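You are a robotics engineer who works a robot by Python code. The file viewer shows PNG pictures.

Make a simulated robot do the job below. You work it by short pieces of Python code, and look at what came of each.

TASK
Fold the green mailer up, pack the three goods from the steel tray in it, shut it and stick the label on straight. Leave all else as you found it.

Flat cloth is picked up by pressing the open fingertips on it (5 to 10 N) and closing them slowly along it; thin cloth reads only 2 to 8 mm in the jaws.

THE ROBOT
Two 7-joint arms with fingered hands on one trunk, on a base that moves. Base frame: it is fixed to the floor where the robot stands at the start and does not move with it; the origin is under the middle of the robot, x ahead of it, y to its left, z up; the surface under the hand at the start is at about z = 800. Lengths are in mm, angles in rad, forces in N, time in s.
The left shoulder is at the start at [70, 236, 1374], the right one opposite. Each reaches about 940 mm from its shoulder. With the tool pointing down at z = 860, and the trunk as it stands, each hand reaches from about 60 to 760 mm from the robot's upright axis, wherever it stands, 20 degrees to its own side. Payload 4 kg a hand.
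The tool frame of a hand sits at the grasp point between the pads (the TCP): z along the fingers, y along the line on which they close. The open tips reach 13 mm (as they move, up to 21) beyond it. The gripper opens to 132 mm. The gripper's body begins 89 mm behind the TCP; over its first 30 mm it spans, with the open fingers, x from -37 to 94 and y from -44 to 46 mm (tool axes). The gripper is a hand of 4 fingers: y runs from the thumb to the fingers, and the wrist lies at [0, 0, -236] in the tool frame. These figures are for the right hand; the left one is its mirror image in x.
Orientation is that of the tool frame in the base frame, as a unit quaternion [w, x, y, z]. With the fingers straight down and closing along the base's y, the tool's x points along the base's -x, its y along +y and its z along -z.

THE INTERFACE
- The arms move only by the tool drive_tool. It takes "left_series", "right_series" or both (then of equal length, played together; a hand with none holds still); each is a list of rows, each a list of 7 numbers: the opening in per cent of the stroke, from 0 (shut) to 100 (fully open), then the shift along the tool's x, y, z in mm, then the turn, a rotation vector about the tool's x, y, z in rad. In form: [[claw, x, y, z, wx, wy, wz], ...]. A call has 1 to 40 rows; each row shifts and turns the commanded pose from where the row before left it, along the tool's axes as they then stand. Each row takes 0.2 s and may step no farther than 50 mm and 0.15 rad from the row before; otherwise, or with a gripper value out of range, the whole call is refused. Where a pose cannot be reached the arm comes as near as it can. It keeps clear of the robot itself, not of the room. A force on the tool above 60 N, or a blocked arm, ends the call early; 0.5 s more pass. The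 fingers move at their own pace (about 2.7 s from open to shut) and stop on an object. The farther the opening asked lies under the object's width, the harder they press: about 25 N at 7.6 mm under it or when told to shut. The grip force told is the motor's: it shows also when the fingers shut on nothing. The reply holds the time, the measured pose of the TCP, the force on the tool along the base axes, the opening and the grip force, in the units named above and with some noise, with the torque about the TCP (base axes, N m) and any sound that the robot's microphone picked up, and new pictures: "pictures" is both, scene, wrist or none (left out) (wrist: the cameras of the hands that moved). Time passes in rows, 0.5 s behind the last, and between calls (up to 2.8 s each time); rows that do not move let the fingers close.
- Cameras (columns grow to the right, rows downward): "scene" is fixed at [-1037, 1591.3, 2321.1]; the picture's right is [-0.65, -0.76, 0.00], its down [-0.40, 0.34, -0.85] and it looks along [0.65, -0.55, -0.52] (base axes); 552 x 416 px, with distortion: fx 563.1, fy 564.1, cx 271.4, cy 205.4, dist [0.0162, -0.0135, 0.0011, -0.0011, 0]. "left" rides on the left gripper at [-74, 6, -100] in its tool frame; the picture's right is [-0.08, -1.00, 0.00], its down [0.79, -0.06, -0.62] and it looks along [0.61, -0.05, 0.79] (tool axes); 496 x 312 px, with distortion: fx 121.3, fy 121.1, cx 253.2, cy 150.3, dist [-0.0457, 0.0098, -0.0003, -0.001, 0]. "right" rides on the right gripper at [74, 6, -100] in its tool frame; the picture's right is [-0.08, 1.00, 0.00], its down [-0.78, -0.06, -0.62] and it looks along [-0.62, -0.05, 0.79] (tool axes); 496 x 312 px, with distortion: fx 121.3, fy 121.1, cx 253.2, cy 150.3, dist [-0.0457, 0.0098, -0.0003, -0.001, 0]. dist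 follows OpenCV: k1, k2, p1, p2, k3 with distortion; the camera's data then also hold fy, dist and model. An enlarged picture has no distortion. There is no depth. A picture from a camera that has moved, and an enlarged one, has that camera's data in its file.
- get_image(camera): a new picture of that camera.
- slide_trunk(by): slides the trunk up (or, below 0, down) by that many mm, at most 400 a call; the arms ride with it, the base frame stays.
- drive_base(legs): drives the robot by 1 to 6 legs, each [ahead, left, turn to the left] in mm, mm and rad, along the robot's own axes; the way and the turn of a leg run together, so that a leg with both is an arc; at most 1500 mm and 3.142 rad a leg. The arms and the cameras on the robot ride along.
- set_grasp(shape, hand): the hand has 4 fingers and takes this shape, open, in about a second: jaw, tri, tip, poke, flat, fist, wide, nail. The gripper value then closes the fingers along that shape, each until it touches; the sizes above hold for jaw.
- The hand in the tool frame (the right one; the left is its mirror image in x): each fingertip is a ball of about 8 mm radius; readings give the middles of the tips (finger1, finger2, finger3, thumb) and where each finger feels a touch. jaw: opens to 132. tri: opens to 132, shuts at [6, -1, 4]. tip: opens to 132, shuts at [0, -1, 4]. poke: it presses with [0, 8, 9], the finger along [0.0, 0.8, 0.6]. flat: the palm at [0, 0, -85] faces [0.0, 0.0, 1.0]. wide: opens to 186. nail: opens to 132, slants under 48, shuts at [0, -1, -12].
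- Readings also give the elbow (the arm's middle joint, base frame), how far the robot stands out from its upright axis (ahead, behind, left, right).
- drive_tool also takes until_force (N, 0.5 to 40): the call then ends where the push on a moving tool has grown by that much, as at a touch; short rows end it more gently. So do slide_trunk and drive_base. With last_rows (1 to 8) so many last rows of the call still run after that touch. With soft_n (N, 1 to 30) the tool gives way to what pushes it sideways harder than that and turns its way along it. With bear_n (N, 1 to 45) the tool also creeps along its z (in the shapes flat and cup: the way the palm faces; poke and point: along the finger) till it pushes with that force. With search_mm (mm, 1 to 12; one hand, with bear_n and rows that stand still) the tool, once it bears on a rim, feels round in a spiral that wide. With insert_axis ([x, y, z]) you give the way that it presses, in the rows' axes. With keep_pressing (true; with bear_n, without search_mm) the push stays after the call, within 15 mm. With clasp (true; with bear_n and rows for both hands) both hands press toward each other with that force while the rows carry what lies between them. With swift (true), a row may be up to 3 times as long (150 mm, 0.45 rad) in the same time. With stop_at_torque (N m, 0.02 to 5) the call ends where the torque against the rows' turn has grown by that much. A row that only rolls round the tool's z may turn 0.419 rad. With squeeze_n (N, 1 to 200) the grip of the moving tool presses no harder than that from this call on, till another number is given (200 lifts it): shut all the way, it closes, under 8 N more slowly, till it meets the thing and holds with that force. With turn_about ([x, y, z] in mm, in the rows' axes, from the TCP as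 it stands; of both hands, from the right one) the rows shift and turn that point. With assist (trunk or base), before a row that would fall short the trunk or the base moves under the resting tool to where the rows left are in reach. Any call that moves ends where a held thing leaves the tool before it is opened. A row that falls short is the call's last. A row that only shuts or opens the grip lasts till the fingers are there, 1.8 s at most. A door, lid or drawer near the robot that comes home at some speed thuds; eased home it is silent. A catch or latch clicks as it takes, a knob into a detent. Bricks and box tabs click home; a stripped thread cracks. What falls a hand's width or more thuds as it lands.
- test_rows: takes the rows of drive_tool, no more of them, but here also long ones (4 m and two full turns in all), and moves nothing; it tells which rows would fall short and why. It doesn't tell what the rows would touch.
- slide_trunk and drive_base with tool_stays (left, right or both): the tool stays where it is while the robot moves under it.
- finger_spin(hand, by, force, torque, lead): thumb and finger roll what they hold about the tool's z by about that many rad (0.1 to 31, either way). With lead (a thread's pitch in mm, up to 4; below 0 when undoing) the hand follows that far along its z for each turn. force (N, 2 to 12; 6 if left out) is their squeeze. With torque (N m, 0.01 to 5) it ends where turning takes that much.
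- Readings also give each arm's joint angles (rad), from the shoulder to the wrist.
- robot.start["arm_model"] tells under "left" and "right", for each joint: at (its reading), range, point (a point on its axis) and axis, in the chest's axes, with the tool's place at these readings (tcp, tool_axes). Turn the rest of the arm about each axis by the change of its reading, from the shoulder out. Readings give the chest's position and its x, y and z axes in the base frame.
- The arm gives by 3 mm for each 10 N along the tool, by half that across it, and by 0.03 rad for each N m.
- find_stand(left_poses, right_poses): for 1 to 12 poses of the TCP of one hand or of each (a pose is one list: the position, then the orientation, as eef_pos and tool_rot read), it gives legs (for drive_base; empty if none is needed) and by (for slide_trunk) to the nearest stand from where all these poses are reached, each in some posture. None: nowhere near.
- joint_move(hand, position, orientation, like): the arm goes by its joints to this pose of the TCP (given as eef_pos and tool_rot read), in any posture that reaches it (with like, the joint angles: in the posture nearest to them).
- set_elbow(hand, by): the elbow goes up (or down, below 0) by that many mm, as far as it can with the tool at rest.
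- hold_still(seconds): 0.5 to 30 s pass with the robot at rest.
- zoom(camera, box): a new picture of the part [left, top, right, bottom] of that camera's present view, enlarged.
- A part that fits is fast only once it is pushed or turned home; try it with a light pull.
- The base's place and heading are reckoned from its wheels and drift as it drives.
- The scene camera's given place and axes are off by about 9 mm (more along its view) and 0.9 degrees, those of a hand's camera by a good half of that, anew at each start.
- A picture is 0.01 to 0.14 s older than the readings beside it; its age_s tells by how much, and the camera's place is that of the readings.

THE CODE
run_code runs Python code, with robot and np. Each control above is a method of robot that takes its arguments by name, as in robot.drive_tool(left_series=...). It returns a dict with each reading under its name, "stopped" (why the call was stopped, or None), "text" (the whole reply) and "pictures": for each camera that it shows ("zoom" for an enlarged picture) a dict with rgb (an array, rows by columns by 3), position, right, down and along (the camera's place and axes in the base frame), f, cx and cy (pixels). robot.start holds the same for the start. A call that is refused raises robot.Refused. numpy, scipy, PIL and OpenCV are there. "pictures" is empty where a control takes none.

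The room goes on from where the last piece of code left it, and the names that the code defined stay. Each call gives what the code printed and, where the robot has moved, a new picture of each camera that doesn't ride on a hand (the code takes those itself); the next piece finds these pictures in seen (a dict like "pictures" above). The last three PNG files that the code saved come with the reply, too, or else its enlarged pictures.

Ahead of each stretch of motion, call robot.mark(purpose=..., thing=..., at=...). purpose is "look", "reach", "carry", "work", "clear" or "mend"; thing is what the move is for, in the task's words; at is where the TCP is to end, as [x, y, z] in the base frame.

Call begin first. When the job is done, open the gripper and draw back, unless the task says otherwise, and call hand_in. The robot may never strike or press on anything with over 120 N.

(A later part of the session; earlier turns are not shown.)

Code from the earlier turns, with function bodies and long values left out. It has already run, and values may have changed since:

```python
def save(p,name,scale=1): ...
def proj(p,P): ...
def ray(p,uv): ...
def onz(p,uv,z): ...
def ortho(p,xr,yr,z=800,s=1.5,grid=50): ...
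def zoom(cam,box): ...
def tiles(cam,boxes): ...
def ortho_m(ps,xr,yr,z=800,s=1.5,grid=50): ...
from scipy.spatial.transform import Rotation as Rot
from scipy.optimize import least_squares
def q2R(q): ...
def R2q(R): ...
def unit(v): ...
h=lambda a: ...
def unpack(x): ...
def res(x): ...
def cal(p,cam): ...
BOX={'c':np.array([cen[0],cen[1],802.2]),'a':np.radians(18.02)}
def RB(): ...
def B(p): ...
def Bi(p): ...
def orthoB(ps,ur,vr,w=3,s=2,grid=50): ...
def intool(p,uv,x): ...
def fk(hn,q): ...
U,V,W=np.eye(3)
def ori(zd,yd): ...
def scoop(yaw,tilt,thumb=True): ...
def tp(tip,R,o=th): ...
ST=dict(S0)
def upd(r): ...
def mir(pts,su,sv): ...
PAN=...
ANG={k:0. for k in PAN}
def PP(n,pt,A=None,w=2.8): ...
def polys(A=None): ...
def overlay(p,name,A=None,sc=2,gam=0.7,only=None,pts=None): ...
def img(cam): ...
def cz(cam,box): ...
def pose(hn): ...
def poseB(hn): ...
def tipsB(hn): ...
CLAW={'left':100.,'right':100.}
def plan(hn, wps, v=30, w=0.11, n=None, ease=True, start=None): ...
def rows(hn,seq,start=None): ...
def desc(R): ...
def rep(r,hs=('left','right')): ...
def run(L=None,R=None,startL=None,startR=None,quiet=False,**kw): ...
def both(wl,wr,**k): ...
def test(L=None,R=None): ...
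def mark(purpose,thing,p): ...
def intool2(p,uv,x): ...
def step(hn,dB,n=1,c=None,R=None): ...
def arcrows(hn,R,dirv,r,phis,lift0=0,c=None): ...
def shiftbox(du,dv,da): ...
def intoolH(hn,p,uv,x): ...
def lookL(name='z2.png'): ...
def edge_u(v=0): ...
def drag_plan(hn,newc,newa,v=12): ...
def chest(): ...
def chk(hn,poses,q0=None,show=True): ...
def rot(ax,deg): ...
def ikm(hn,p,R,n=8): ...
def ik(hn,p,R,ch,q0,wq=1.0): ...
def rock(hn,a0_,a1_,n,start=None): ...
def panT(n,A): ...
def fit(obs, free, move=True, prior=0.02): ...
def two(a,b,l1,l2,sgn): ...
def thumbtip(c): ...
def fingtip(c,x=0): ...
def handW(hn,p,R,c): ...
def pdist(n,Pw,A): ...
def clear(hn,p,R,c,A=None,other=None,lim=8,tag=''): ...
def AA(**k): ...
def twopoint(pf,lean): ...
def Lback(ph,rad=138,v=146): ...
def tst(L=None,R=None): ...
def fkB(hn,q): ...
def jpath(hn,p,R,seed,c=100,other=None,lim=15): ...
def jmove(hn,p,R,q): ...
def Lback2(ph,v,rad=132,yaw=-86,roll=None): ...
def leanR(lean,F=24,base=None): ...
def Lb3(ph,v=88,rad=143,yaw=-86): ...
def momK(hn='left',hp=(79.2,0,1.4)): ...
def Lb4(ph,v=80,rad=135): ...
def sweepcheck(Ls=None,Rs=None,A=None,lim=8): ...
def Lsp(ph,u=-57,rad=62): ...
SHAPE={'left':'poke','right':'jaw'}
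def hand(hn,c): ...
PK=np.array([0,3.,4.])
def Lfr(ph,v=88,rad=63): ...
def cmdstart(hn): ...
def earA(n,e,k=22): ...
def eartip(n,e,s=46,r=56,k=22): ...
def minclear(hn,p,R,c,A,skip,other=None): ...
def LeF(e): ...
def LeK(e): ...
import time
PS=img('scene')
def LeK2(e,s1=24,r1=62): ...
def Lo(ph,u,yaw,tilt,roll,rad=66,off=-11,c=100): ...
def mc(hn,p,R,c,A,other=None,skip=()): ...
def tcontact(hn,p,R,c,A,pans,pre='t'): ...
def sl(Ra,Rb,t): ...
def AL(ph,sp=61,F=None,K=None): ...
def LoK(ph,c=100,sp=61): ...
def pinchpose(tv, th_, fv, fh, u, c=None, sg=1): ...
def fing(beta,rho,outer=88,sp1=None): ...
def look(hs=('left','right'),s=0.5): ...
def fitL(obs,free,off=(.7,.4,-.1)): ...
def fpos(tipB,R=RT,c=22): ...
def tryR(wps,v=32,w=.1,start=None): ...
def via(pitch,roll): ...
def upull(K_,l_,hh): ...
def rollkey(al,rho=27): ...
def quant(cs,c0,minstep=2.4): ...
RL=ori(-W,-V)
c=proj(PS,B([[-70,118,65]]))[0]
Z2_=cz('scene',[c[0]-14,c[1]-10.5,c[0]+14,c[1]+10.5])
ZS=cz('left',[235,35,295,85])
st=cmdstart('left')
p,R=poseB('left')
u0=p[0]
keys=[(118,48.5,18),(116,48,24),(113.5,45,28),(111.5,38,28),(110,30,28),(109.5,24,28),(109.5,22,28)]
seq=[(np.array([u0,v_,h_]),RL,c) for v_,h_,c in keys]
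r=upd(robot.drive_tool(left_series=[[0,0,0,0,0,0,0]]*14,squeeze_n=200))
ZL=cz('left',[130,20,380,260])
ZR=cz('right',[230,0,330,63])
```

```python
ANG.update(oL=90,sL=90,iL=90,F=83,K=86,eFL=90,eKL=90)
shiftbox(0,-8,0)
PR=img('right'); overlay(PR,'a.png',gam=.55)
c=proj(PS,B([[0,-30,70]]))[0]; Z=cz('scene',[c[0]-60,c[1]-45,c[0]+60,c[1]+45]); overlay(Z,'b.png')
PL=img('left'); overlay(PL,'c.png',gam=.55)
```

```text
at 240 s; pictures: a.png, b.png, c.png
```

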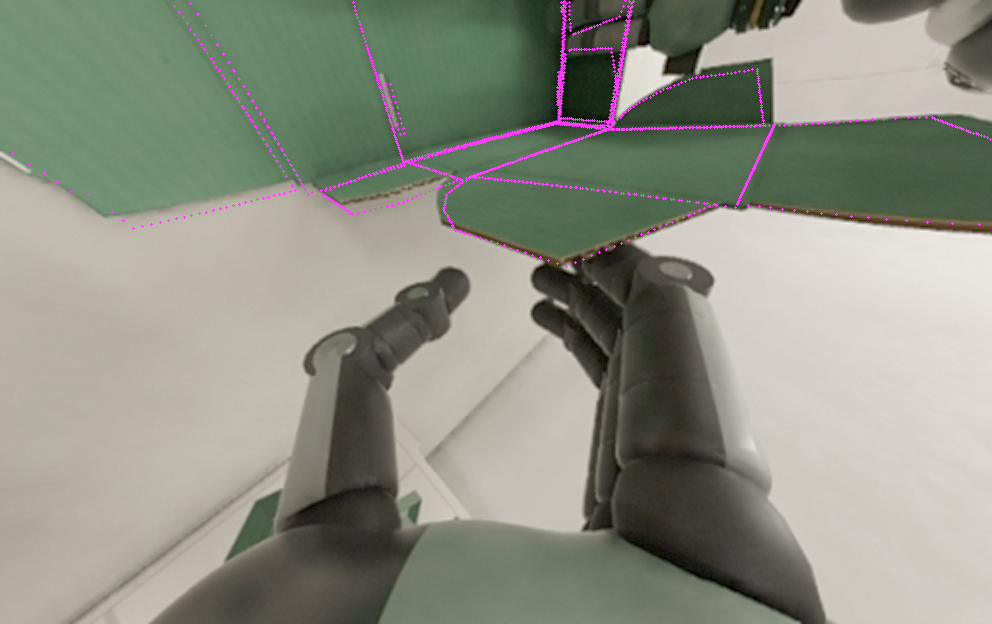

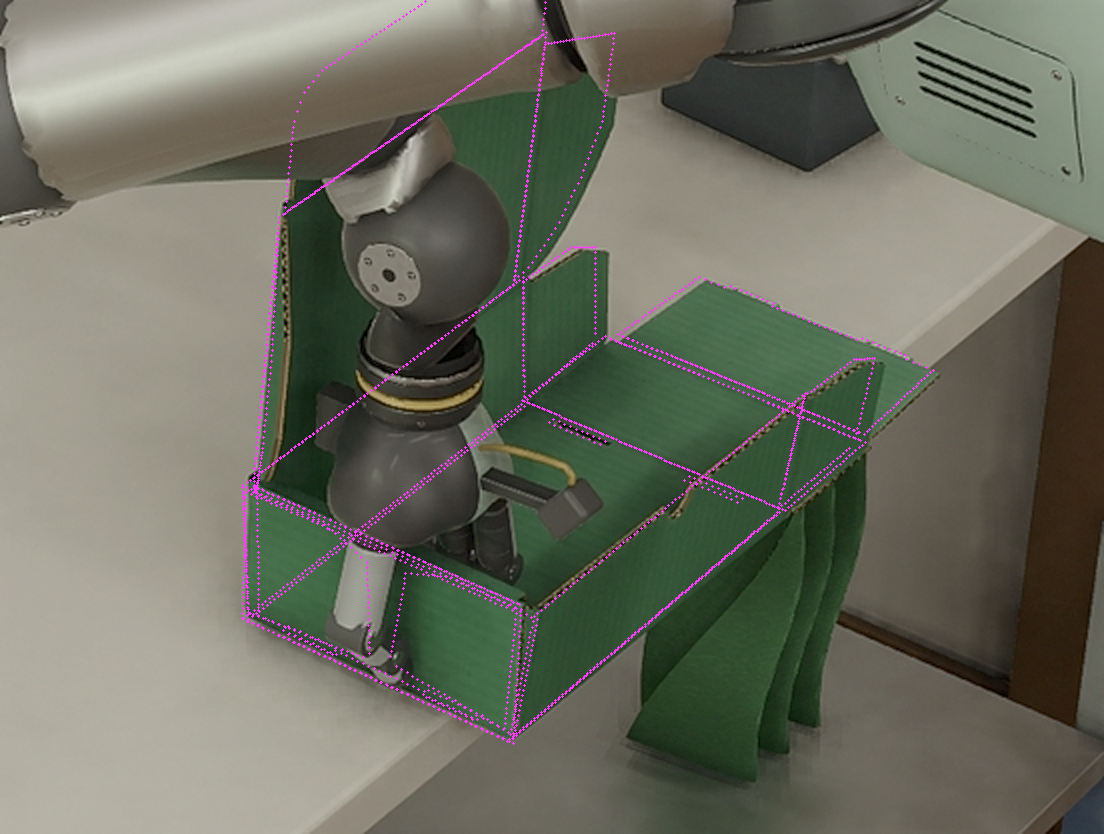

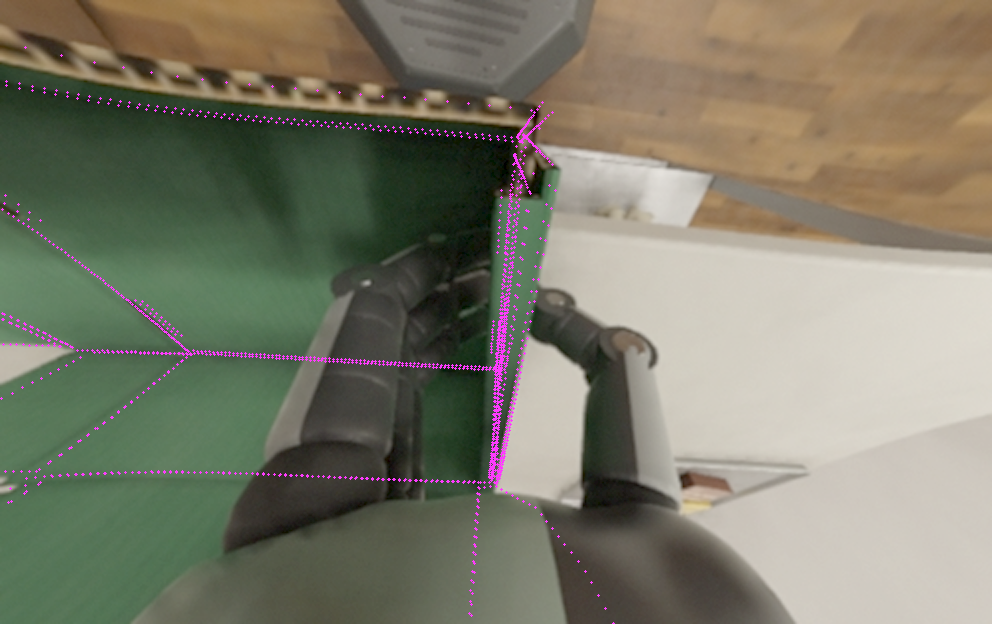

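```python
ZR=cz('right',[30,20,250,130]); 
obs=[(PR,(107,216),'iR',(73.4,-284,2.8)),(PR,(303,182),'oR',(80.7,-202.5,2.8)),(Z,(706,280),'iR',(73.4,-284,2.8)),(Z,(939,374),'iR',(-73.4,-284,1.4)),(Z,(513,742),'oL',(-80.7,123.5,0)),(Z,(246,618),'oL',(80.7,123.5,0)),(PL,(559,168),'oL',(-80.7,202.5,0))]
fit(obs,[],move=True)
overlay(ZR,'a.png',gam=.55); overlay(Z,'b.png')
for hn in ('left','right'): print(hn,poseB(hn)[0].round(1),desc(poseB(hn)[1]))
```

```text
{} move [-2.31 -2.11 -0.72] res [ 0.7  1.2 -2.8  4.1  2.5 -1.   2.2  0.4 -0.5  1.6 -1.   0.2  0.8 -1.3]
left [-15.9 122.5  21.8] z[-0.    0.01 -1.  ] y[ 0.01 -1.   -0.01]
right [ 110.2 -169.3  162.6] z[ 0.07  0.74 -0.67] y[-0.02  0.67  0.74]
at 240 s; pictures: a.png, b.png
```

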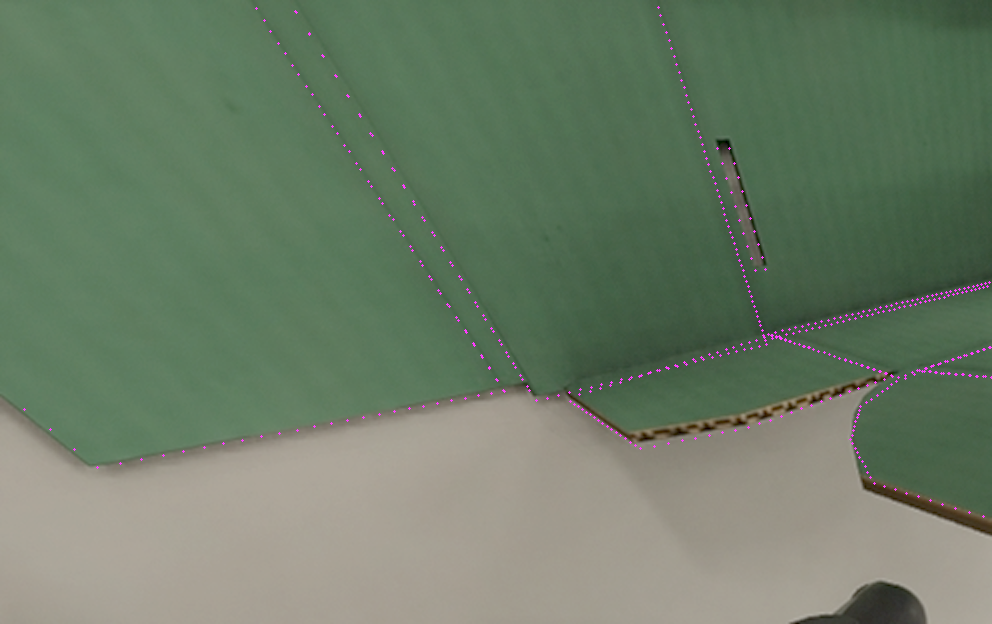

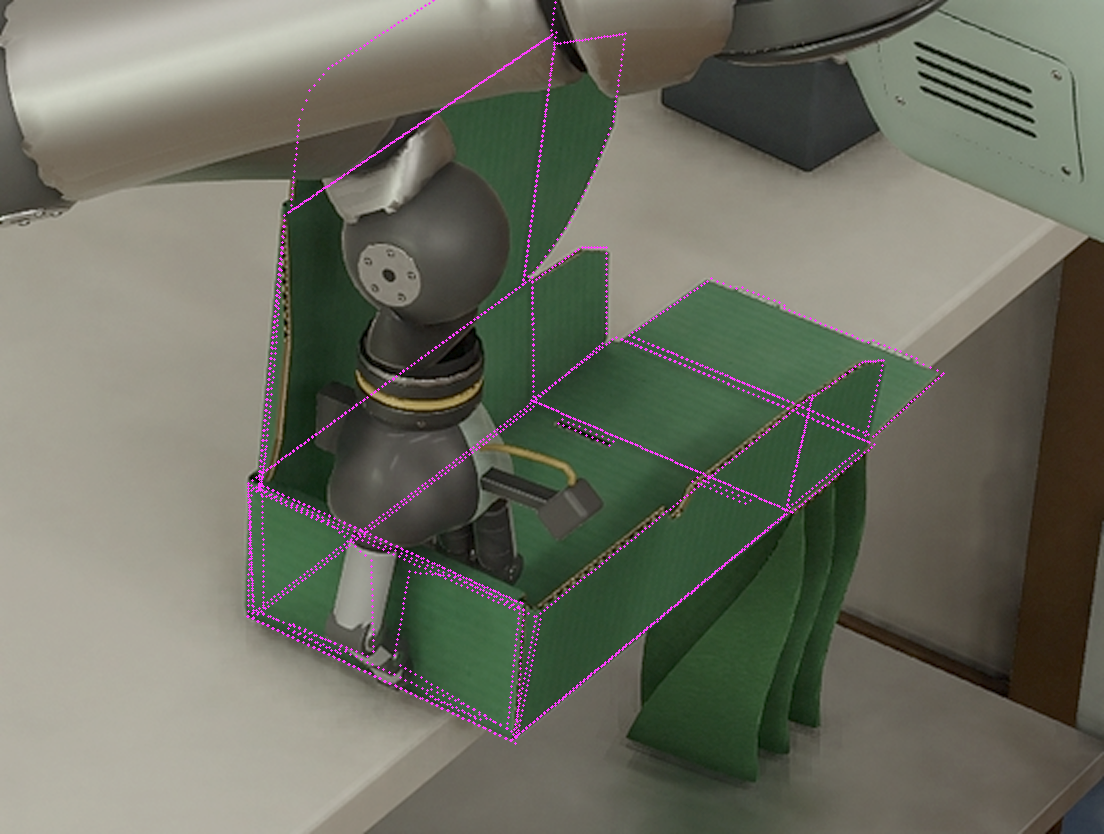

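```python
for uv in ((1095,236),(960,340),(440,722),(300,828)): print(Bi(onz(Z,h(uv),800.9)).round(1))
ANG.update(K=82,F=82,eKR=0,eFR=0)
othL=(np.array([5,95,12.5]),RL,100)
def earA2(n,e):
    return AA(**{n:e,n[1]:float(np.clip(82+9*np.cos(np.radians(e))*min(1,e/10),81.5,90))})
def etip(n,e,s,r):
    su=-1 if n[1]=='F' else 1; sv=1 if n[2]=='L' else -1
    return PP(n,(su*(79.2+s),sv*(121+r),-9.3),earA2(n,e))
def Rq(x): return Rot.from_rotvec(x).as_matrix()
SHAPE['right']='poke'
nH,PH,rH=hand('right',100); nH=np.array(nH)
def pd(n,Pw,A):
    R,t=panT(n,A); q=(Pw-t)@R; poly=np.array(PAN[n][2],float); a=poly; b=np.roll(poly,-1,0); d=b-a
    w=q[:,None,:2]-a[None]; tt=np.clip((w*d).sum(2)/(d*d).sum(1),0,1); dist=np.linalg.norm(w-tt[...,None]*d,axis=2).min(1)
    cond=((a[None,:,1]>q[:,None,1])!=(b[None,:,1]>q[:,None,1]))&(q[:,None,0]<a[None,:,0]+d[None,:,0]*(q[:,None,1]-a[None,:,1])/np.where(d[:,1]==0,1e-9,d[:,1])[None])
    dist=np.where(cond.sum(1)%2==1,0,dist); return np.hypot(dist,np.maximum(0,np.abs(q[:,2]-1.4)-1.4))
n2,P2,r2=handW('left',*othL)
def earcost(n,e,R,s,r):
    p=etip(n,e,s,r)-R@PK; Pw=p+PH@R.T; A=earA2(n,e); out=[]
    for k in (n,n[1],'lid','dR','oR','iR','base')+(('eKR',) if n=='eFR' else ('eFR',)):
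        d=pd(k,Pw,A)-rH
        if k==n: d=np.where(nH=='ttip',99,np.where(nH=='t0',d+5,d))
        if k==n[1]: d=np.where(np.isin(nH,['ttip','t0']),d+6,d)
        out.append(d.min())
    out.append((Pw[:,2]-rH).min()); out.append(((np.linalg.norm(Pw[:,None]-P2[None],axis=2)-r2[None]).min(1)-rH).min()-10)
    return np.array(out)
def optear(n,es,R0s,s0,r0,wpref=0.15):
    def f(x):
        x=x.reshape(len(es),5); res=[]; Rs=[Rq(x[i,:3]/57.3)@R0s[i] for i in range(len(es))]
        for i,e in enumerate(es):
            s=s0[i]+x[i,3]; r=r0[i]+x[i,4]
            res+=list(np.maximum(0,9-earcost(n,e,Rs[i],s,r))*1.5)+list(wpref*x[i,:3]*.5)+[.35*x[i,3],.35*x[i,4],2*max(0,s-58)]
            if i: res+=list(.12*57.3*Rot.from_matrix(Rs[i]@Rs[i-1].T).as_rotvec())
        return np.array(res)
    s=least_squares(f,np.zeros(len(es)*5),diff_step=1e-2,x_scale=5,max_nfev=40,jac='2-point') if False else least_squares(f,np.zeros(len(es)*5)+.01,x_scale=5,max_nfev=30)
    x=s.x.reshape(len(es),5); out=[]
    for i,e in enumerate(es):
        R=Rq(x[i,:3]/57.3)@R0s[i]; ss,rr=s0[i]+x[i,3],r0[i]+x[i,4]; out.append((etip(n,e,ss,rr)-R@PK,R,100)); print(e,round(ss),round(rr),out[-1][0].round(),desc(R),earcost(n,e,R,ss,rr).round())
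    return out
M=np.diag([1,-1,1.]); MX=np.diag([-1,1,1.])
es=[0,25,55,90,125,150,163]
t0=time.time()
KR=optear('eKR',es,[M@LeK(min(e,150))[1]@MX for e in es],[43,43,45,48,52,54,54],[56,56,56,54,50,50,52]); print(time.time()-t0)
```

```text
[ -65.1 -459.9    0. ]
[ -61.8 -320.8    0. ]
[-42.3 130.4   0. ]
[-39.2 238.2   0. ]
0 46 58 [  99. -183.   45.] z[-0.25  0.76 -0.6 ] y[-0.52  0.41  0.75] [  9.  53.  59.   9.  35.  39.  62. 146.  27. 187.]
25 43 57 [  67. -181.   45.] z[-0.06  0.76 -0.64] y[-0.6   0.49  0.64] [  9.  50.  55.   9.  26.  28.  58. 103.  29. 176.]
55 45 56 [  43. -167.   49.] z[ 0.08  0.71 -0.7 ] y[-0.5   0.64  0.59] [ 12.  48.  48.  26.  32.  38.  50.  72.  35. 160.]
90 48 54 [  32. -137.   58.] z[ 0.24  0.62 -0.75] y[-0.25  0.79  0.56] [ 13.  45.  42.  33.  42.  58.  45.  36.  44. 131.]
125 52 50 [  39. -106.   61.] z[ 0.35  0.51 -0.79] y[0.03 0.84 0.55] [ 12.  35.  28.  31.  46.  79.  46.  36.  49. 100.]
150 54 50 [ 51. -87.  61.] z[ 0.42  0.43 -0.8 ] y[0.18 0.82 0.54] [11. 25. 14. 23. 49. 93. 46. 44. 49. 80.]
163 54 52 [ 59. -78.  60.] z[ 0.51  0.4  -0.76] y[0.2  0.8  0.56] [10. 21.  9. 23. 50. 99. 44. 45. 47. 69.]
30.799015998840332
at 240 s; pictures: none, as the robot has not moved
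```

```python
ANG['eKR']=85
R0s=[scoop(y,t) for y,t in zip([10,25,45,65,85,95,100],[28,28,27,25,22,20,20])]
FR=optear('eFR',es,R0s,[46,46,48,50,54,56,56],[56,56,56,54,50,50,52])
ANG['eKR']=0
```

```text
0 47 57 [-100. -180.   48.] z[ 0.44  0.3  -0.85] y[0.75 0.41 0.53] [  9.  27. 167. 149.  37.  48.  62. 103.  37. 177.]
25 46 56 [ -69. -179.   49.] z[ 0.37  0.33 -0.87] y[0.69 0.52 0.5 ] [  9.  25. 133. 114.  35.  39.  60.  74.  38. 166.]
55 49 56 [ -45. -166.   54.] z[ 0.27  0.4  -0.87] y[0.56 0.67 0.48] [  9.  30.  99.  87.  40.  47.  53.  45.  42. 151.]
90 51 54 [ -34. -136.   61.] z[ 0.14  0.43 -0.89] y[0.38 0.81 0.45] [  9.  29.  77.  76.  47.  69.  47.  27.  50. 128.]
125 54 50 [ -41. -105.   64.] z[ 0.04  0.41 -0.91] y[0.18 0.89 0.41] [ 10.  23.  84.  76.  52.  90.  49.  34.  52. 103.]
150 56 50 [-53. -87.  64.] z[-0.04  0.38 -0.92] y[-0.01  0.92  0.38] [  9.  15.  80.  78.  55. 103.  50.  54.  52.  86.]
163 56 52 [-61. -79.  63.] z[-0.12  0.35 -0.93] y[-0.14  0.92  0.37] [  9.  10.  78.  78.  57. 109.  48.  56.  51.  75.]
at 240 s; pictures: none, as the robot has not moved
```

```python
pL,RLnow=poseB('left'); cOld,aOld=BOX['c'].copy(),BOX['a']
Q=rot(W,-4.0); d=pL-Q@pL; shiftbox(d[0],d[1],-4.0); EU=-38
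print(poseB('left')[0],poseB('right')[0],BOX)
SHAPE['right']='jaw'
pR,RR=poseB('right'); pPre=KR[0][0]+np.array([20,-14,8])
sR=plan('right',[(pR+[12,-8,0],RR,22),(pR+[16,-42,-30],sl(RR,KR[0][1],.3),22),(pPre+[6,-14,25],sl(RR,KR[0][1],.85),22),(pPre,KR[0][1],22)],n=12)
sL=plan('left',[(pL,RLnow,0)],n=5)
sL+=[(np.array([u_,v_,h_]),RL,c_) for u_,v_,h_,c_ in ((pL[0],pL[1],22,8),(pL[0]+2,121,22,16),(-10,118,22,24),(-6,114,22,32),(-2,111,21,40),(1,108,21,48),(3,105,20,56))]
print(tst(sL,sR)); sweepcheck(sL,sR,AA(K=83),lim=5)
sL2=[(np.array([u_,v_,h_]),RL,c_) for u_,v_,h_,c_ in ((4,102,19,64),(5,100,19,72),(5,98,18,80),(5,97,18,88),(5,96,17,100),(5,96,16,100))]
sweepcheck(sL2,None,AA(K=83),lim=5)
SHAPE['right']='poke'; clear('right',pPre,KR[0][1],100,AA(K=82),lim=15,tag='pre')
sC=plan('right',KR,v=17,start=(pPre,KR[0][1])); print(len(sC))
pe,Re=KR[-1][:2]
sD=plan('right',[(pe+[-14,-10,20],Re,100),(pe+[-45,-35,45],sl(Re,FR[0][1],.2),100),(np.array([-70,-180,108]),sl(Re,FR[0][1],.7),100),(FR[0][0]+[-22,-6,28],FR[0][1],100),(FR[0][0]+[-14,-2,3],FR[0][1],100)],v=30,start=(pe,Re)); print(len(sD)); sweepcheck(None,sD,AA(eKR=100),lim=6)
sE=plan('right',FR,v=17,start=sD[-1][:2]); print(len(sE))
print(tst(R=sR+sC), tst(R=sR[1::2]+sC[::-3][::-1]+sD[::-2][::-1]+sE[::-2][::-1]))
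```

```text
[-15.92 122.53  21.8 ] [ 130.22 -159.76  162.6 ] {'c': array([433.69,  62.38, 800.9 ]), 'a': np.float64(0.1242742227414705)}
every row is in reach
0 left [-16. 123.  22.] eFL/ftip:-3.5 eFL/ttip:0.1 eFL/f0:1.5 eFL/t0:4.1 eKL/ftip:-5.1 eKL/f0:-0.1 oL/ftip:-2.6 oL/ttip:-2.4 oL/t0:1.6 oL/f0:2.4 iL/ftip:-8.5 iL/f0:-3.6 iL/ttip:3.6 iL/f1:5.0
1 left [-16. 123.  22.] eFL/ftip:-3.5 eFL/ttip:0.1 eFL/f0:1.5 eFL/t0:4.1 eKL/ftip:-4.7 eKL/f0:0.3 oL/ttip:-2.4 oL/ftip:-2.2 oL/t0:1.6 oL/f0:2.8 iL/ftip:-8.2 iL/f0:-3.2 iL/ttip:3.6
2 left [-16. 123.  22.] eFL/ftip:-3.5 eFL/ttip:0.2 eFL/f0:1.5 eFL/t0:4.1 eKL/ftip:-4.2 eKL/f0:0.8 oL/ttip:-2.3 oL/ftip:-1.7 oL/t0:1.6 oL/f0:3.3 iL/ftip:-7.7 iL/f0:-2.7 iL/ttip:3.7
3 left [-16. 123.  22.] eFL/ftip:-3.5 eFL/ttip:0.2 eFL/f0:1.5 eFL/t0:4.2 eKL/ftip:-3.8 eKL/f0:1.2 oL/ttip:-2.3 oL/ftip:-1.3 oL/t0:1.7 oL/f0:3.7 iL/ftip:-7.3 iL/f0:-2.3 iL/ttip:3.7
4 left [-16. 123.  22.] eFL/ftip:-3.5 eFL/ttip:0.2 eFL/f0:1.5 eFL/t0:4.2 eKL/ftip:-3.7 eKL/f0:1.3 oL/ttip:-2.3 oL/ftip:-1.2 oL/t0:1.7 oL/f0:3.8 iL/ftip:-7.2 iL/f0:-2.2 iL/ttip:3.7
5 left [-16. 123.  22.] eFL/ftip:1.8 eKL/ftip:1.8 oL/ttip:2.9 oL/ftip:4.3 iL/ftip:-1.7 iL/f0:3.0
9 left [ -2 111  21] base/ftip:4.7
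10 left [  1 108  21] base/ftip:4.7
10 right [ 120. -201.   58.] eKR/ftip:-2.9
11 left [  3 105  20] base/ftip:3.7
11 right [ 119. -197.   53.] eKR/ftip:-7.8 eKR/f0:-0.4
0 left [  4 102  19] base/ftip:2.7
1 left [  5 100  19] base/ftip:2.7
2 left [ 5 98 18] base/ftip:1.7 table/ftip:4.5 table/ttip:4.8
3 left [ 5 97 18] base/ftip:1.7 table/ftip:4.5 table/ttip:4.8
4 left [ 5 96 17] base/ftip:0.7 oL/t2:4.1 table/ftip:3.5 table/ttip:3.8
5 left [ 5 96 16] base/ftip:-0.3 oL/t2:4.0 table/ftip:2.5 table/ttip:2.8
pre right [ 119. -197.   53.] 
28
24
0 right [ 59. -78.  60.] eKR/t1:-11.2 eKR/t2:-3.5
1 right [ 59. -78.  60.] eKR/t1:-11.2 eKR/t2:-3.4
2 right [ 59. -78.  60.] eKR/t1:-11.2 eKR/t2:-3.3
3 right [ 59. -78.  61.] eKR/t1:-11.0 eKR/t2:-3.0
4 right [ 58. -79.  61.] eKR/t1:-10.6 eKR/t2:-2.6
5 right [ 58. -79.  62.] eKR/t1:-10.1 eKR/t2:-2.0
6 right [ 57. -80.  64.] eKR/t1:-9.3 eKR/t2:-1.2
7 right [ 56. -80.  65.] eKR/t1:-8.4 eKR/t2:0.1
8 right [ 55. -81.  67.] eKR/t1:-7.9 eKR/t2:1.7
9 right [ 53. -82.  69.] eKR/t1:-9.3 eKR/t2:3.9
10 right [ 51. -84.  72.] eKR/t1:-10.8
11 right [ 49. -85.  74.] eKR/t1:-9.8 eKR/t0:5.7
12 right [ 47. -87.  77.] eKR/t1:-6.4 eKR/t0:3.6
13 right [ 43. -90.  82.] eKR/t1:-7.5 eKR/t0:0.5
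28
every row is in reach every row is in reach
at 240 s; pictures: scene
```

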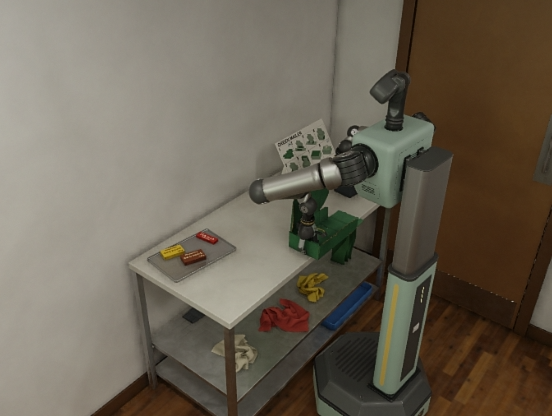

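```python
SHAPE['right']='jaw'; pPre=KR[0][0]+np.array([32,-20,10])
sR=plan('right',[(pR+[10,-8,0],RR,22),(pR+[16,-42,-30],sl(RR,KR[0][1],.3),22),(pPre+[6,-10,25],sl(RR,KR[0][1],.85),22),(pPre,KR[0][1],22)],n=18)
sLL=sL+sL2; print(len(sLL),tst(sLL,sR)); sweepcheck(None,sR,AA(K=82),lim=4)
mark('reach','mailer: right back ear',pPre)
r=run(L=sLL,R=sR)
if not r['stopped']:
    r=upd(robot.set_grasp(shape='poke',hand='right')); SHAPE['right']='poke'; CLAW['right']=100
    mark('work','mailer: hold the floor down',[5,96,13])
    r=upd(robot.drive_tool(left_series=[[100,0,0,0,0,0,0]]*4,bear_n=30,keep_pressing=True)); rep(r)
PR=img('right'); overlay(PR,'a.png',gam=.55)
c=proj(PS,B([[0,-30,70]]))[0]; Z=cz('scene',[c[0]-60,c[1]-45,c[0]+60,c[1]+45]); overlay(Z,'b.png')
PL=img('left'); overlay(PL,'c.png',gam=.55)
```

```text
18 every row is in reach
17 right [ 131. -203.   55.] eKR/ftip:3.7
t 244.5 stopped None
  left [ 4.4 95.  16. ] z[-0. -0. -1.] y[ 0.01 -1.    0.  ] F [-0.3  0.4 -0.1] T [-0.01  0.05  0.03] open 122.1 q [ 1.15  0.48 -1.89  1.88 -1.17 -0.52  1.37]
  right [ 131.2 -202.4   54.3] z[-0.25  0.76 -0.6 ] y[-0.52  0.41  0.75] F [-0.3  0.2 -0.1] T [-0.03 -0.03  0.04] open 29.9 q [ 0.97  0.66 -1.45  0.9  -1.24  0.72 -0.59]
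   left joints allow a turn about the tool's z of : [4.538, -1.745]
   right joints allow a turn about the tool's z of : [3.665, -3.316]
t 247.5 stopped None
  left [ 4.2 92.5 10.8] z[ 0.   -0.02 -1.  ] y[ 0.01 -1.    0.02] F [-1.8  3.3 28. ] T [-0.56  0.07  0.03] open 131.8 q [ 1.13  0.49 -1.89  1.86 -1.13 -0.52  1.32]
  right [ 131.  -201.7   54.4] z[-0.25  0.76 -0.6 ] y[-0.52  0.41  0.74] F [ 0.8 -0.6  0.1] T [ 0.02  0.01 -0.01] open 0.0 q [ 0.97  0.65 -1.46  0.89 -1.25  0.72 -0.6 ]
   left_mean force : [-1.21, 3.03, 19.4]
   left_still pressing with : 30
   left_touch : [[-23.0, 75.5, 10.8], [-0.4, 75.3, 11.0], [22.7, 74.4, 10.6], [1.0, -77.6, 10.1]]
   right_mean force : [0.04, 0.11, 0.1]
   left joints allow a turn about the tool's z of : [4.538, -1.745]
at 248 s; pictures: scene, a.png, b.png, c.png
```

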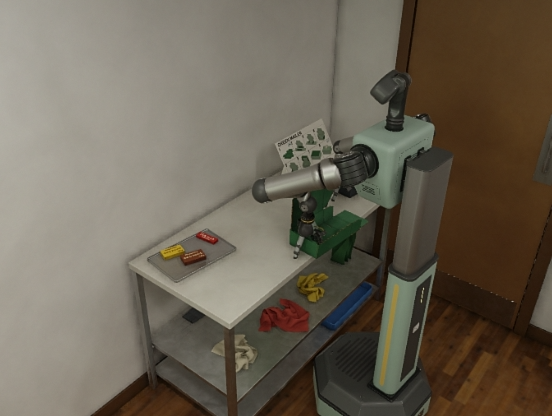

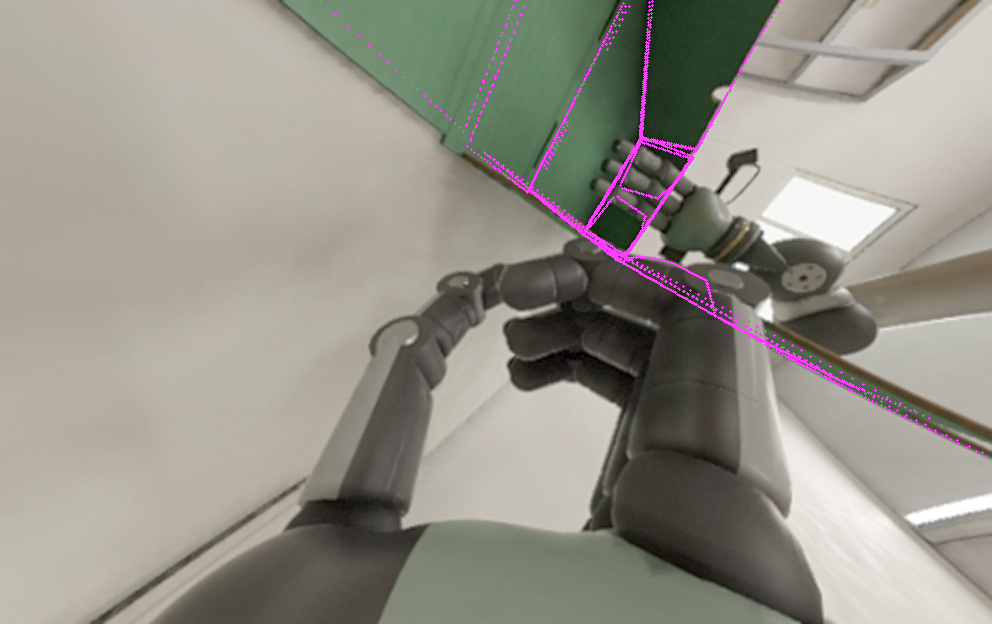

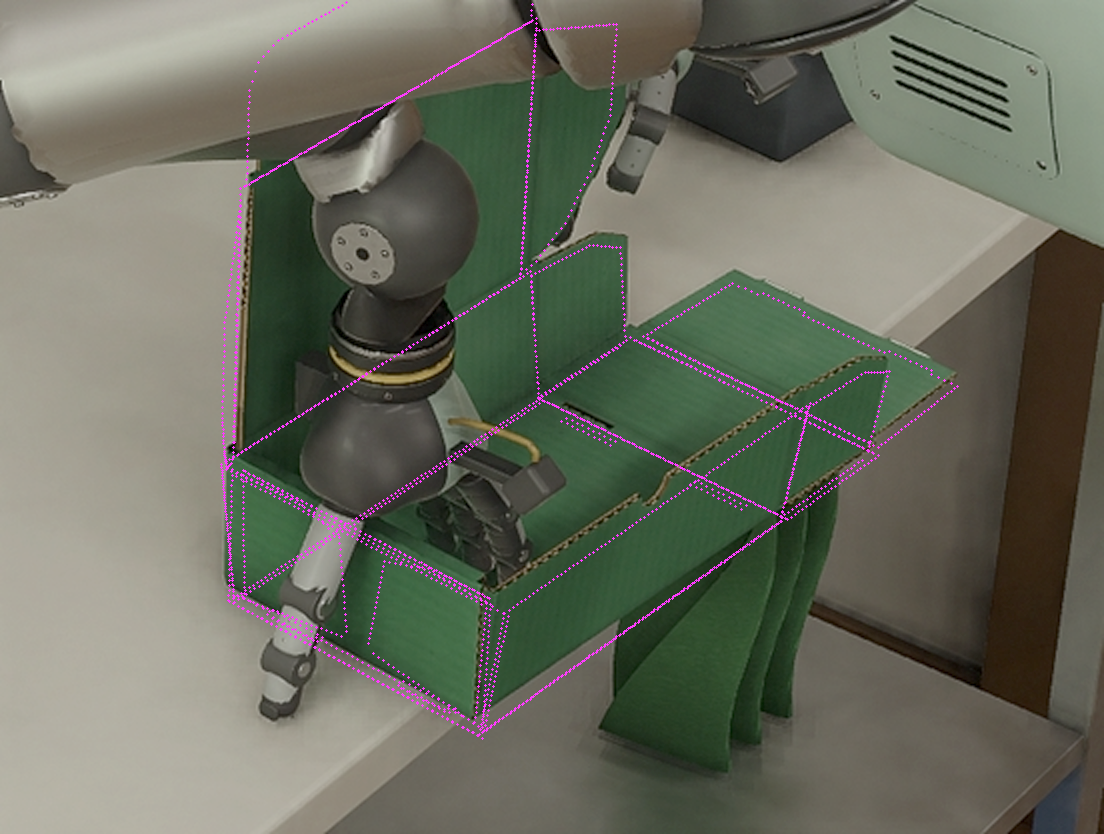

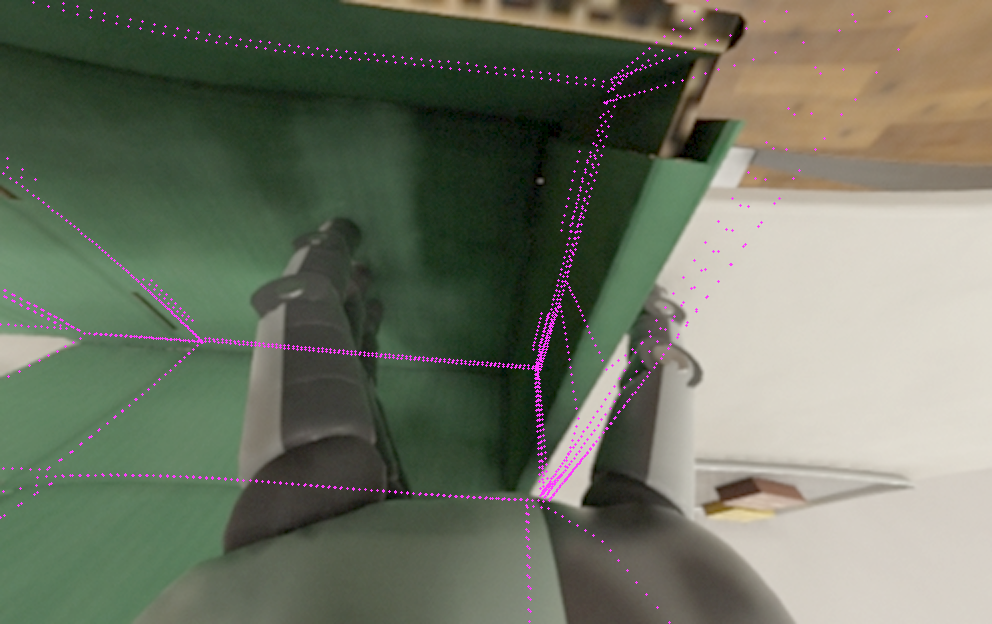

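```python
obs=[(PR,(441,143),'oR',(80.7,-202.5,1.4)),(Z,(735,270),'iR',(73.4,-284,2.8)),(Z,(955,372),'iR',(-73.4,-284,1.4)),(Z,(476,718),'oL',(-80.7,123.5,0)),(Z,(227,583),'oL',(80.7,123.5,0)),(PL,(742,122),'oL',(-80.7,202.5,0)),(Z,(495,594),'F',(-157,121,1.4)),(PL,(136,293),'base',(26,-117,2.8)),(PL,(174,327),'base',(58,-117,2.8)),(PR,(555,123),'base',(26,-117,2.8))]
fit(obs,['F'],move=True)
overlay(PR,'a.png',gam=.55); overlay(Z,'b.png'); overlay(PL,'c.png',gam=.55)
for hn in ('left','right'): print(hn,poseB(hn)[0].round(1),desc(poseB(hn)[1]))
for uv in ((1050,236),(900,345),(425,712),(265,828)): print(Bi(onz(Z,h(uv),800.9)).round(1))
```

```text
{'F': np.float64(85.4)} move [ 10.   -13.25  -0.67] res [-0.7  2.3  1.7 -1.   2.4  1.  -0.1  0.3 -0.4 -0.9  0.5 -0.6  0.7 -2.7 -0.1 -2.   2.1  0.   0.2  2.3]
left [ -7.  105.7  10.8] z[ 0.   -0.02 -1.  ] y[ 0.02 -1.    0.02]
right [ 123.2 -187.    54.4] z[-0.26  0.76 -0.6 ] y[-0.53  0.41  0.74]
[ -27.8 -434.2    0. ]
[ -33.  -286.5    0. ]
[-58.6 136.5   0. ]
[-62.4 256.4   0. ]
at 248 s; pictures: a.png, b.png, c.png
```

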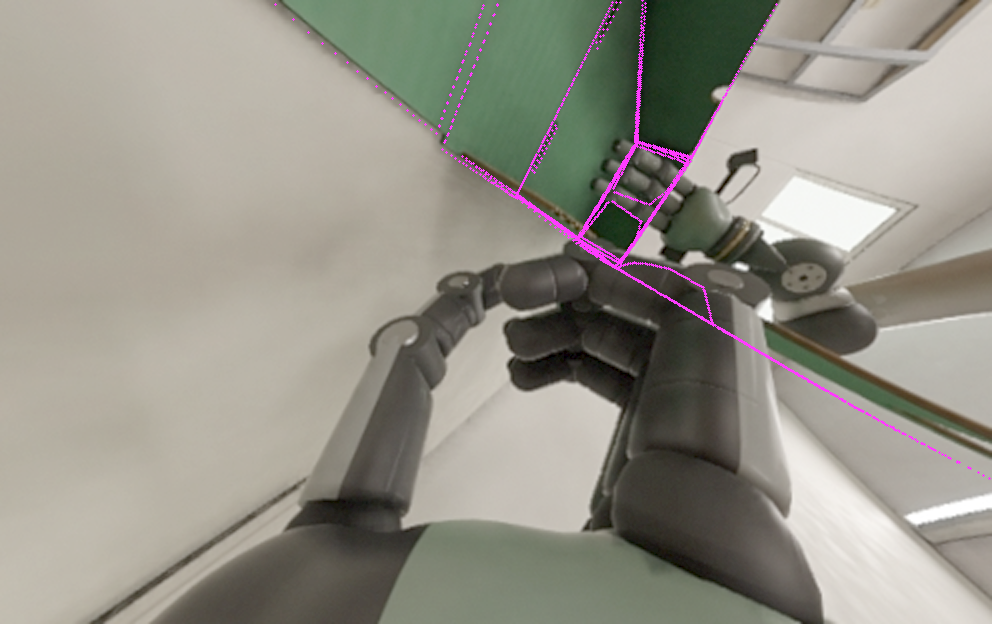

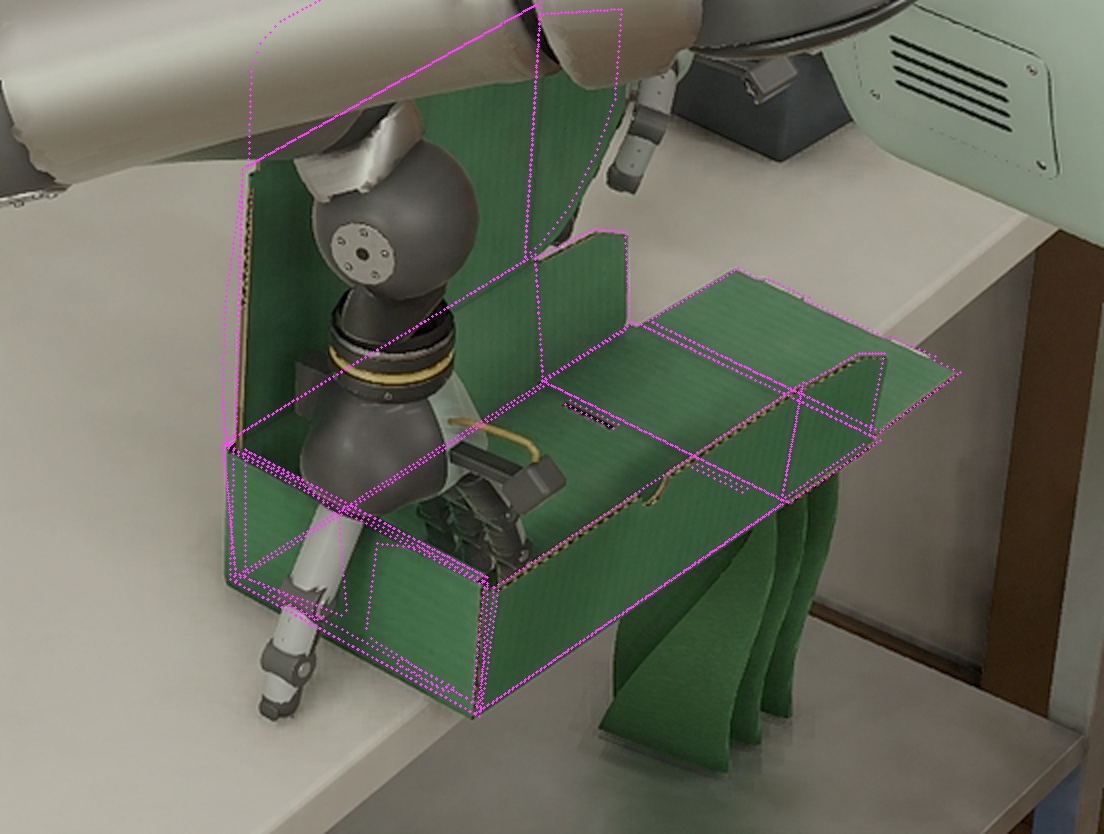

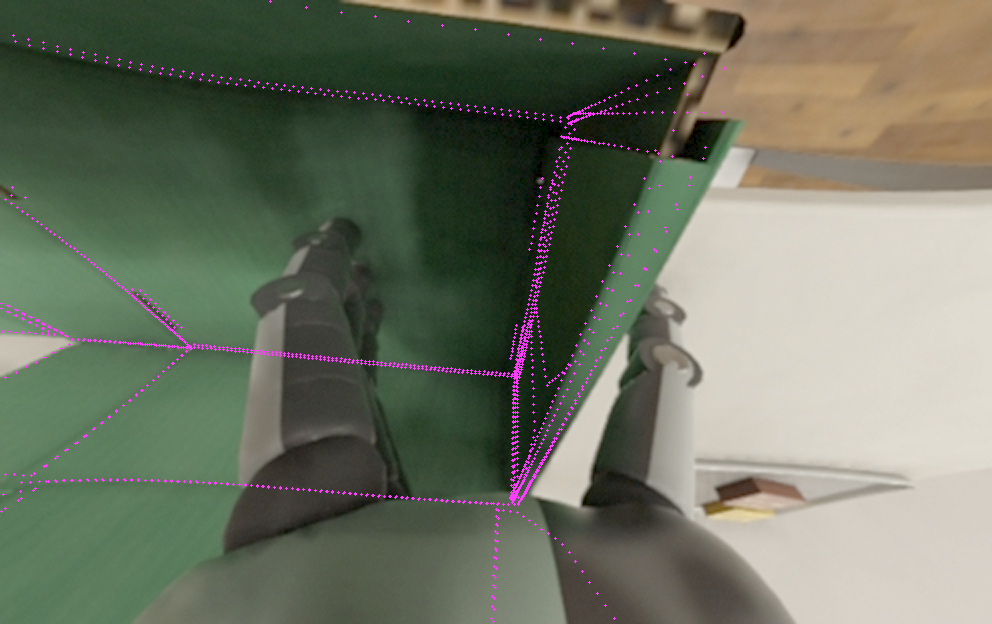

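```python
ANG.update(K=83.5); EU=-38
sC=plan('right',KR,v=17); pe,Re=KR[-1][:2]
sD=plan('right',[(pe+[-14,-10,20],Re,100),(pe+[-45,-35,45],sl(Re,FR[0][1],.2),100),(np.array([-70,-180,108]),sl(Re,FR[0][1],.7),100),(FR[0][0]+[-22,-6,28],FR[0][1],100),(FR[0][0]+[-14,-2,3],FR[0][1],100)],v=30,start=(pe,Re))
sE=plan('right',FR,v=17,start=sD[-1][:2]); print(len(sC),len(sD),len(sE),tst(R=sC+sD))
mark('work','mailer: right back ear',sC[-1][0]); r=run(R=sC); print(ST.get('right_touch'))
PL=img('left'); ZL1=cz('left',[0,60,160,260]); overlay(ZL1,'a.png',AA(eKR=163),only=['eKR','K','base'],gam=.55)
if not r['stopped']:
    mark('reach','mailer: right front ear',sD[-1][0]); r=run(R=sD,quiet=True)
if not r['stopped']:
    mark('work','mailer: right front ear',sE[-1][0]); r=run(R=sE)
ZL2=cz('left',[0,0,200,260]); overlay(ZL2,'b.png',AA(eKR=85,eFR=163),only=['eKR','eFR','base'],gam=.55)
c=proj(PS,B([[0,-60,60]]))[0]; Z=cz('scene',[c[0]-44,c[1]-33,c[0]+44,c[1]+33]); overlay(Z,'c.png',AA(eKR=85,eFR=163),only=['eKR','base'])
```

```text
17 12 16 every row is in reach
t 252.2 stopped None
  left [ -6.9 105.2  11. ] z[ 0.   -0.02 -1.  ] y[ 0.02 -1.    0.02] F [-0.7  4.3 31. ] T [-0.46 -0.02  0.02] open 131.5 q [ 1.13  0.49 -1.89  1.86 -1.13 -0.52  1.32]
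  right [ 59.6 -79.9  60.5] z[ 0.51  0.4  -0.76] y[0.2  0.81 0.56] F [-0.8  1.1 -0.4] T [-0.02  0.01  0.  ] open 0.0 q [ 0.21  0.88 -1.08  2.09 -0.18 -0.75  0.35]
   left_still pressing with : 30
   left_touch : [[-22.5, 75.8, 10.9], [0.6, 76.2, 11.2], [23.4, 74.6, 11.0], [0.3, -77.9, 10.6]]
   right_touch : [None, None, [-30.6, 33.0, -20.9], [-6.7, 3.4, 13.5]]
   right joints allow a turn about the tool's z of : [3.491, -3.665]
[None, None, [-30.6, 33.0, -20.9], [-6.7, 3.4, 13.5]]
t 258.7 stopped None
  left [ -6.3 105.7  10.8] z[ 0.   -0.02 -1.  ] y[ 0.02 -1.    0.02] F [-2.4  2.8 30. ] T [-0.45  0.06 -0.02] open 131.4 q [ 1.13  0.48 -1.89  1.86 -1.14 -0.52  1.32]
  right [-60.5 -78.6  64.1] z[-0.11  0.35 -0.93] y[-0.14  0.92  0.36] F [-0.5 -0.7  0. ] T [ 0.03 -0.02 -0.02] open 0.0 q [ 0.6   0.78 -1.18  2.08 -1.27 -0.46  0.83]
   left_still pressing with : 30
   left_touch : [[-22.8, 75.9, 11.4], [0.5, 76.2, 10.5], [23.1, 73.4, 11.8], [0.2, -77.4, 10.8]]
   right_touch : [None, None, None, [5.6, 4.3, 13.1]]
   right joints allow a turn about the tool's z of : [2.094, -3.84]
at 259 s; pictures: scene, a.png, b.png, c.png
```

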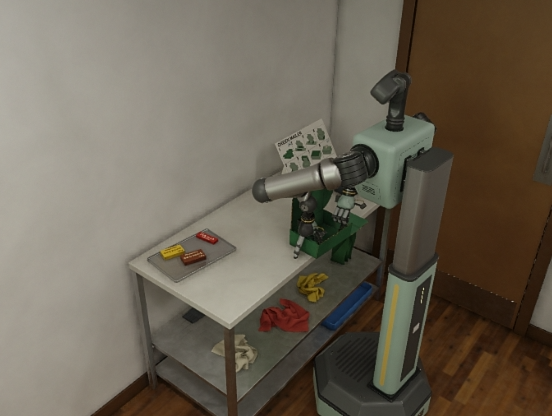

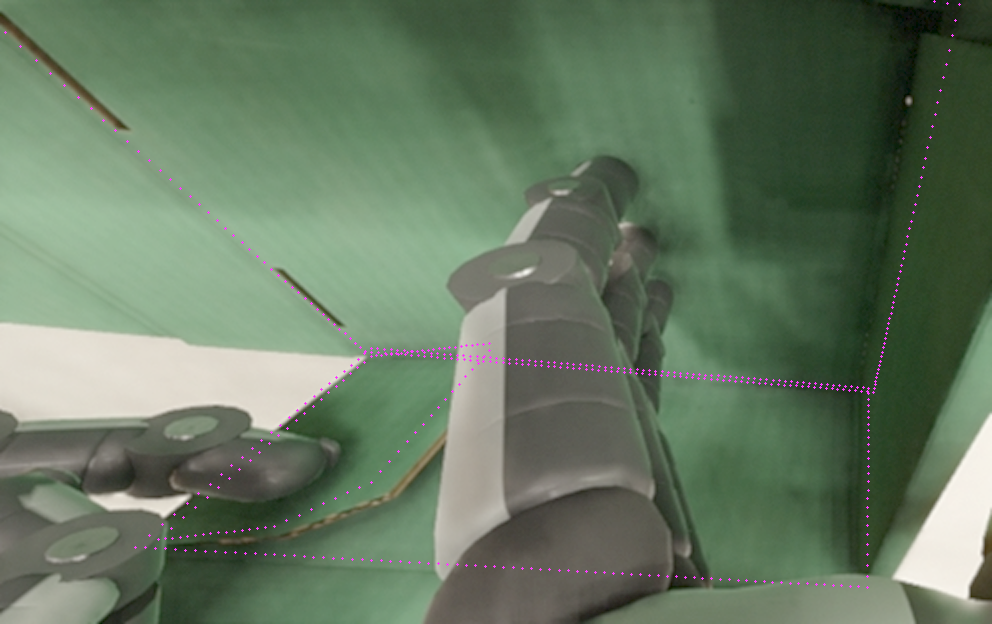

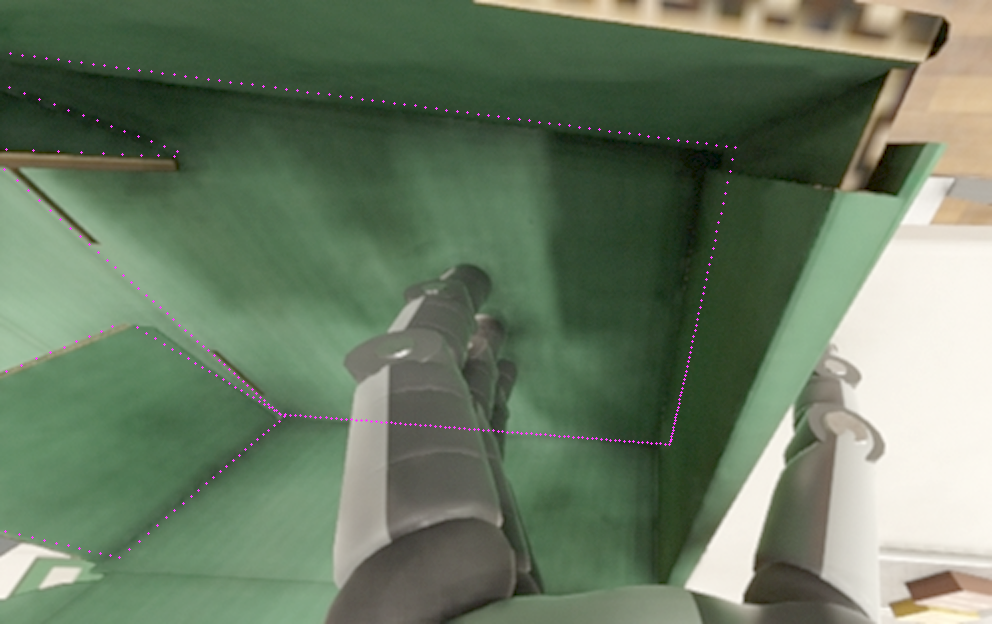

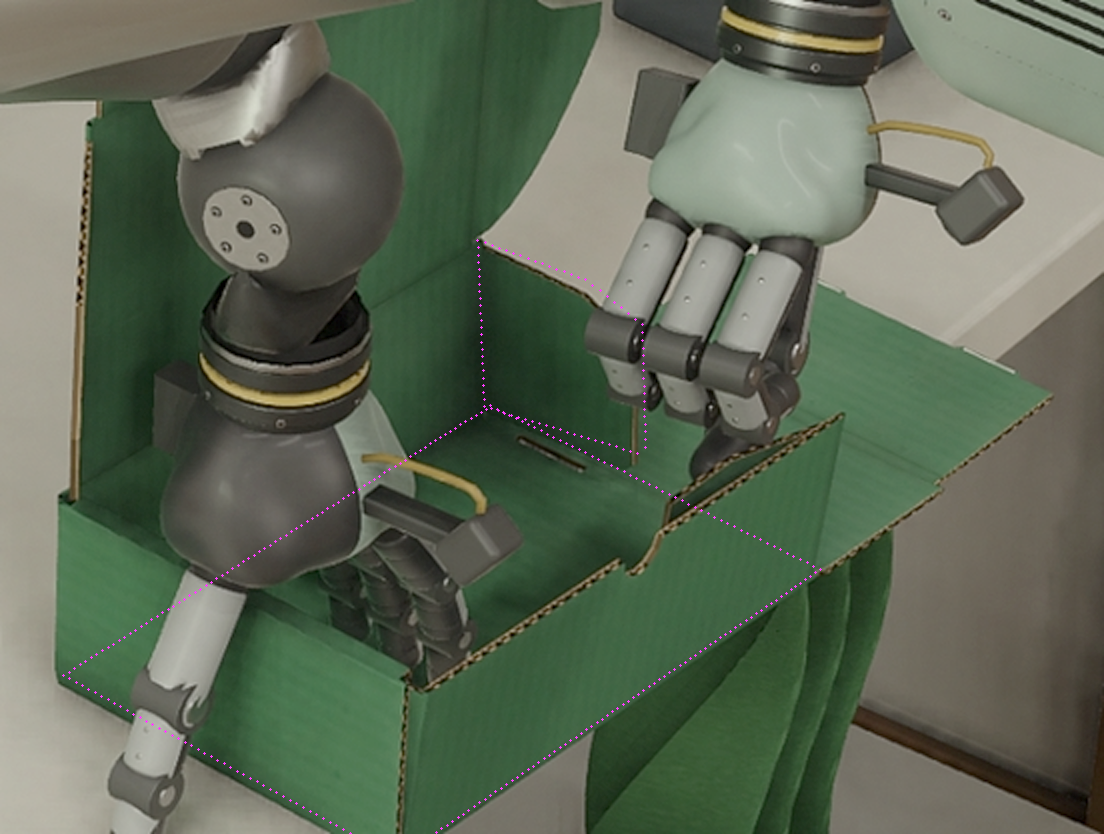

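```python
ANG['eKR']=88
PR=img('right'); overlay(PR,'a.png',AA(eFR=163),only=['iR','oR'],gam=.6)
PS=img('scene'); ZC=cz('scene',[285,215,405,305]); overlay(ZC,'b.png',only=[])
print(PR['position'],Bi(PR['position']))
```

```text
[341.61 -78.06 964.17] [-117.42 -116.08  163.27]
at 259 s; pictures: a.png, b.png
```

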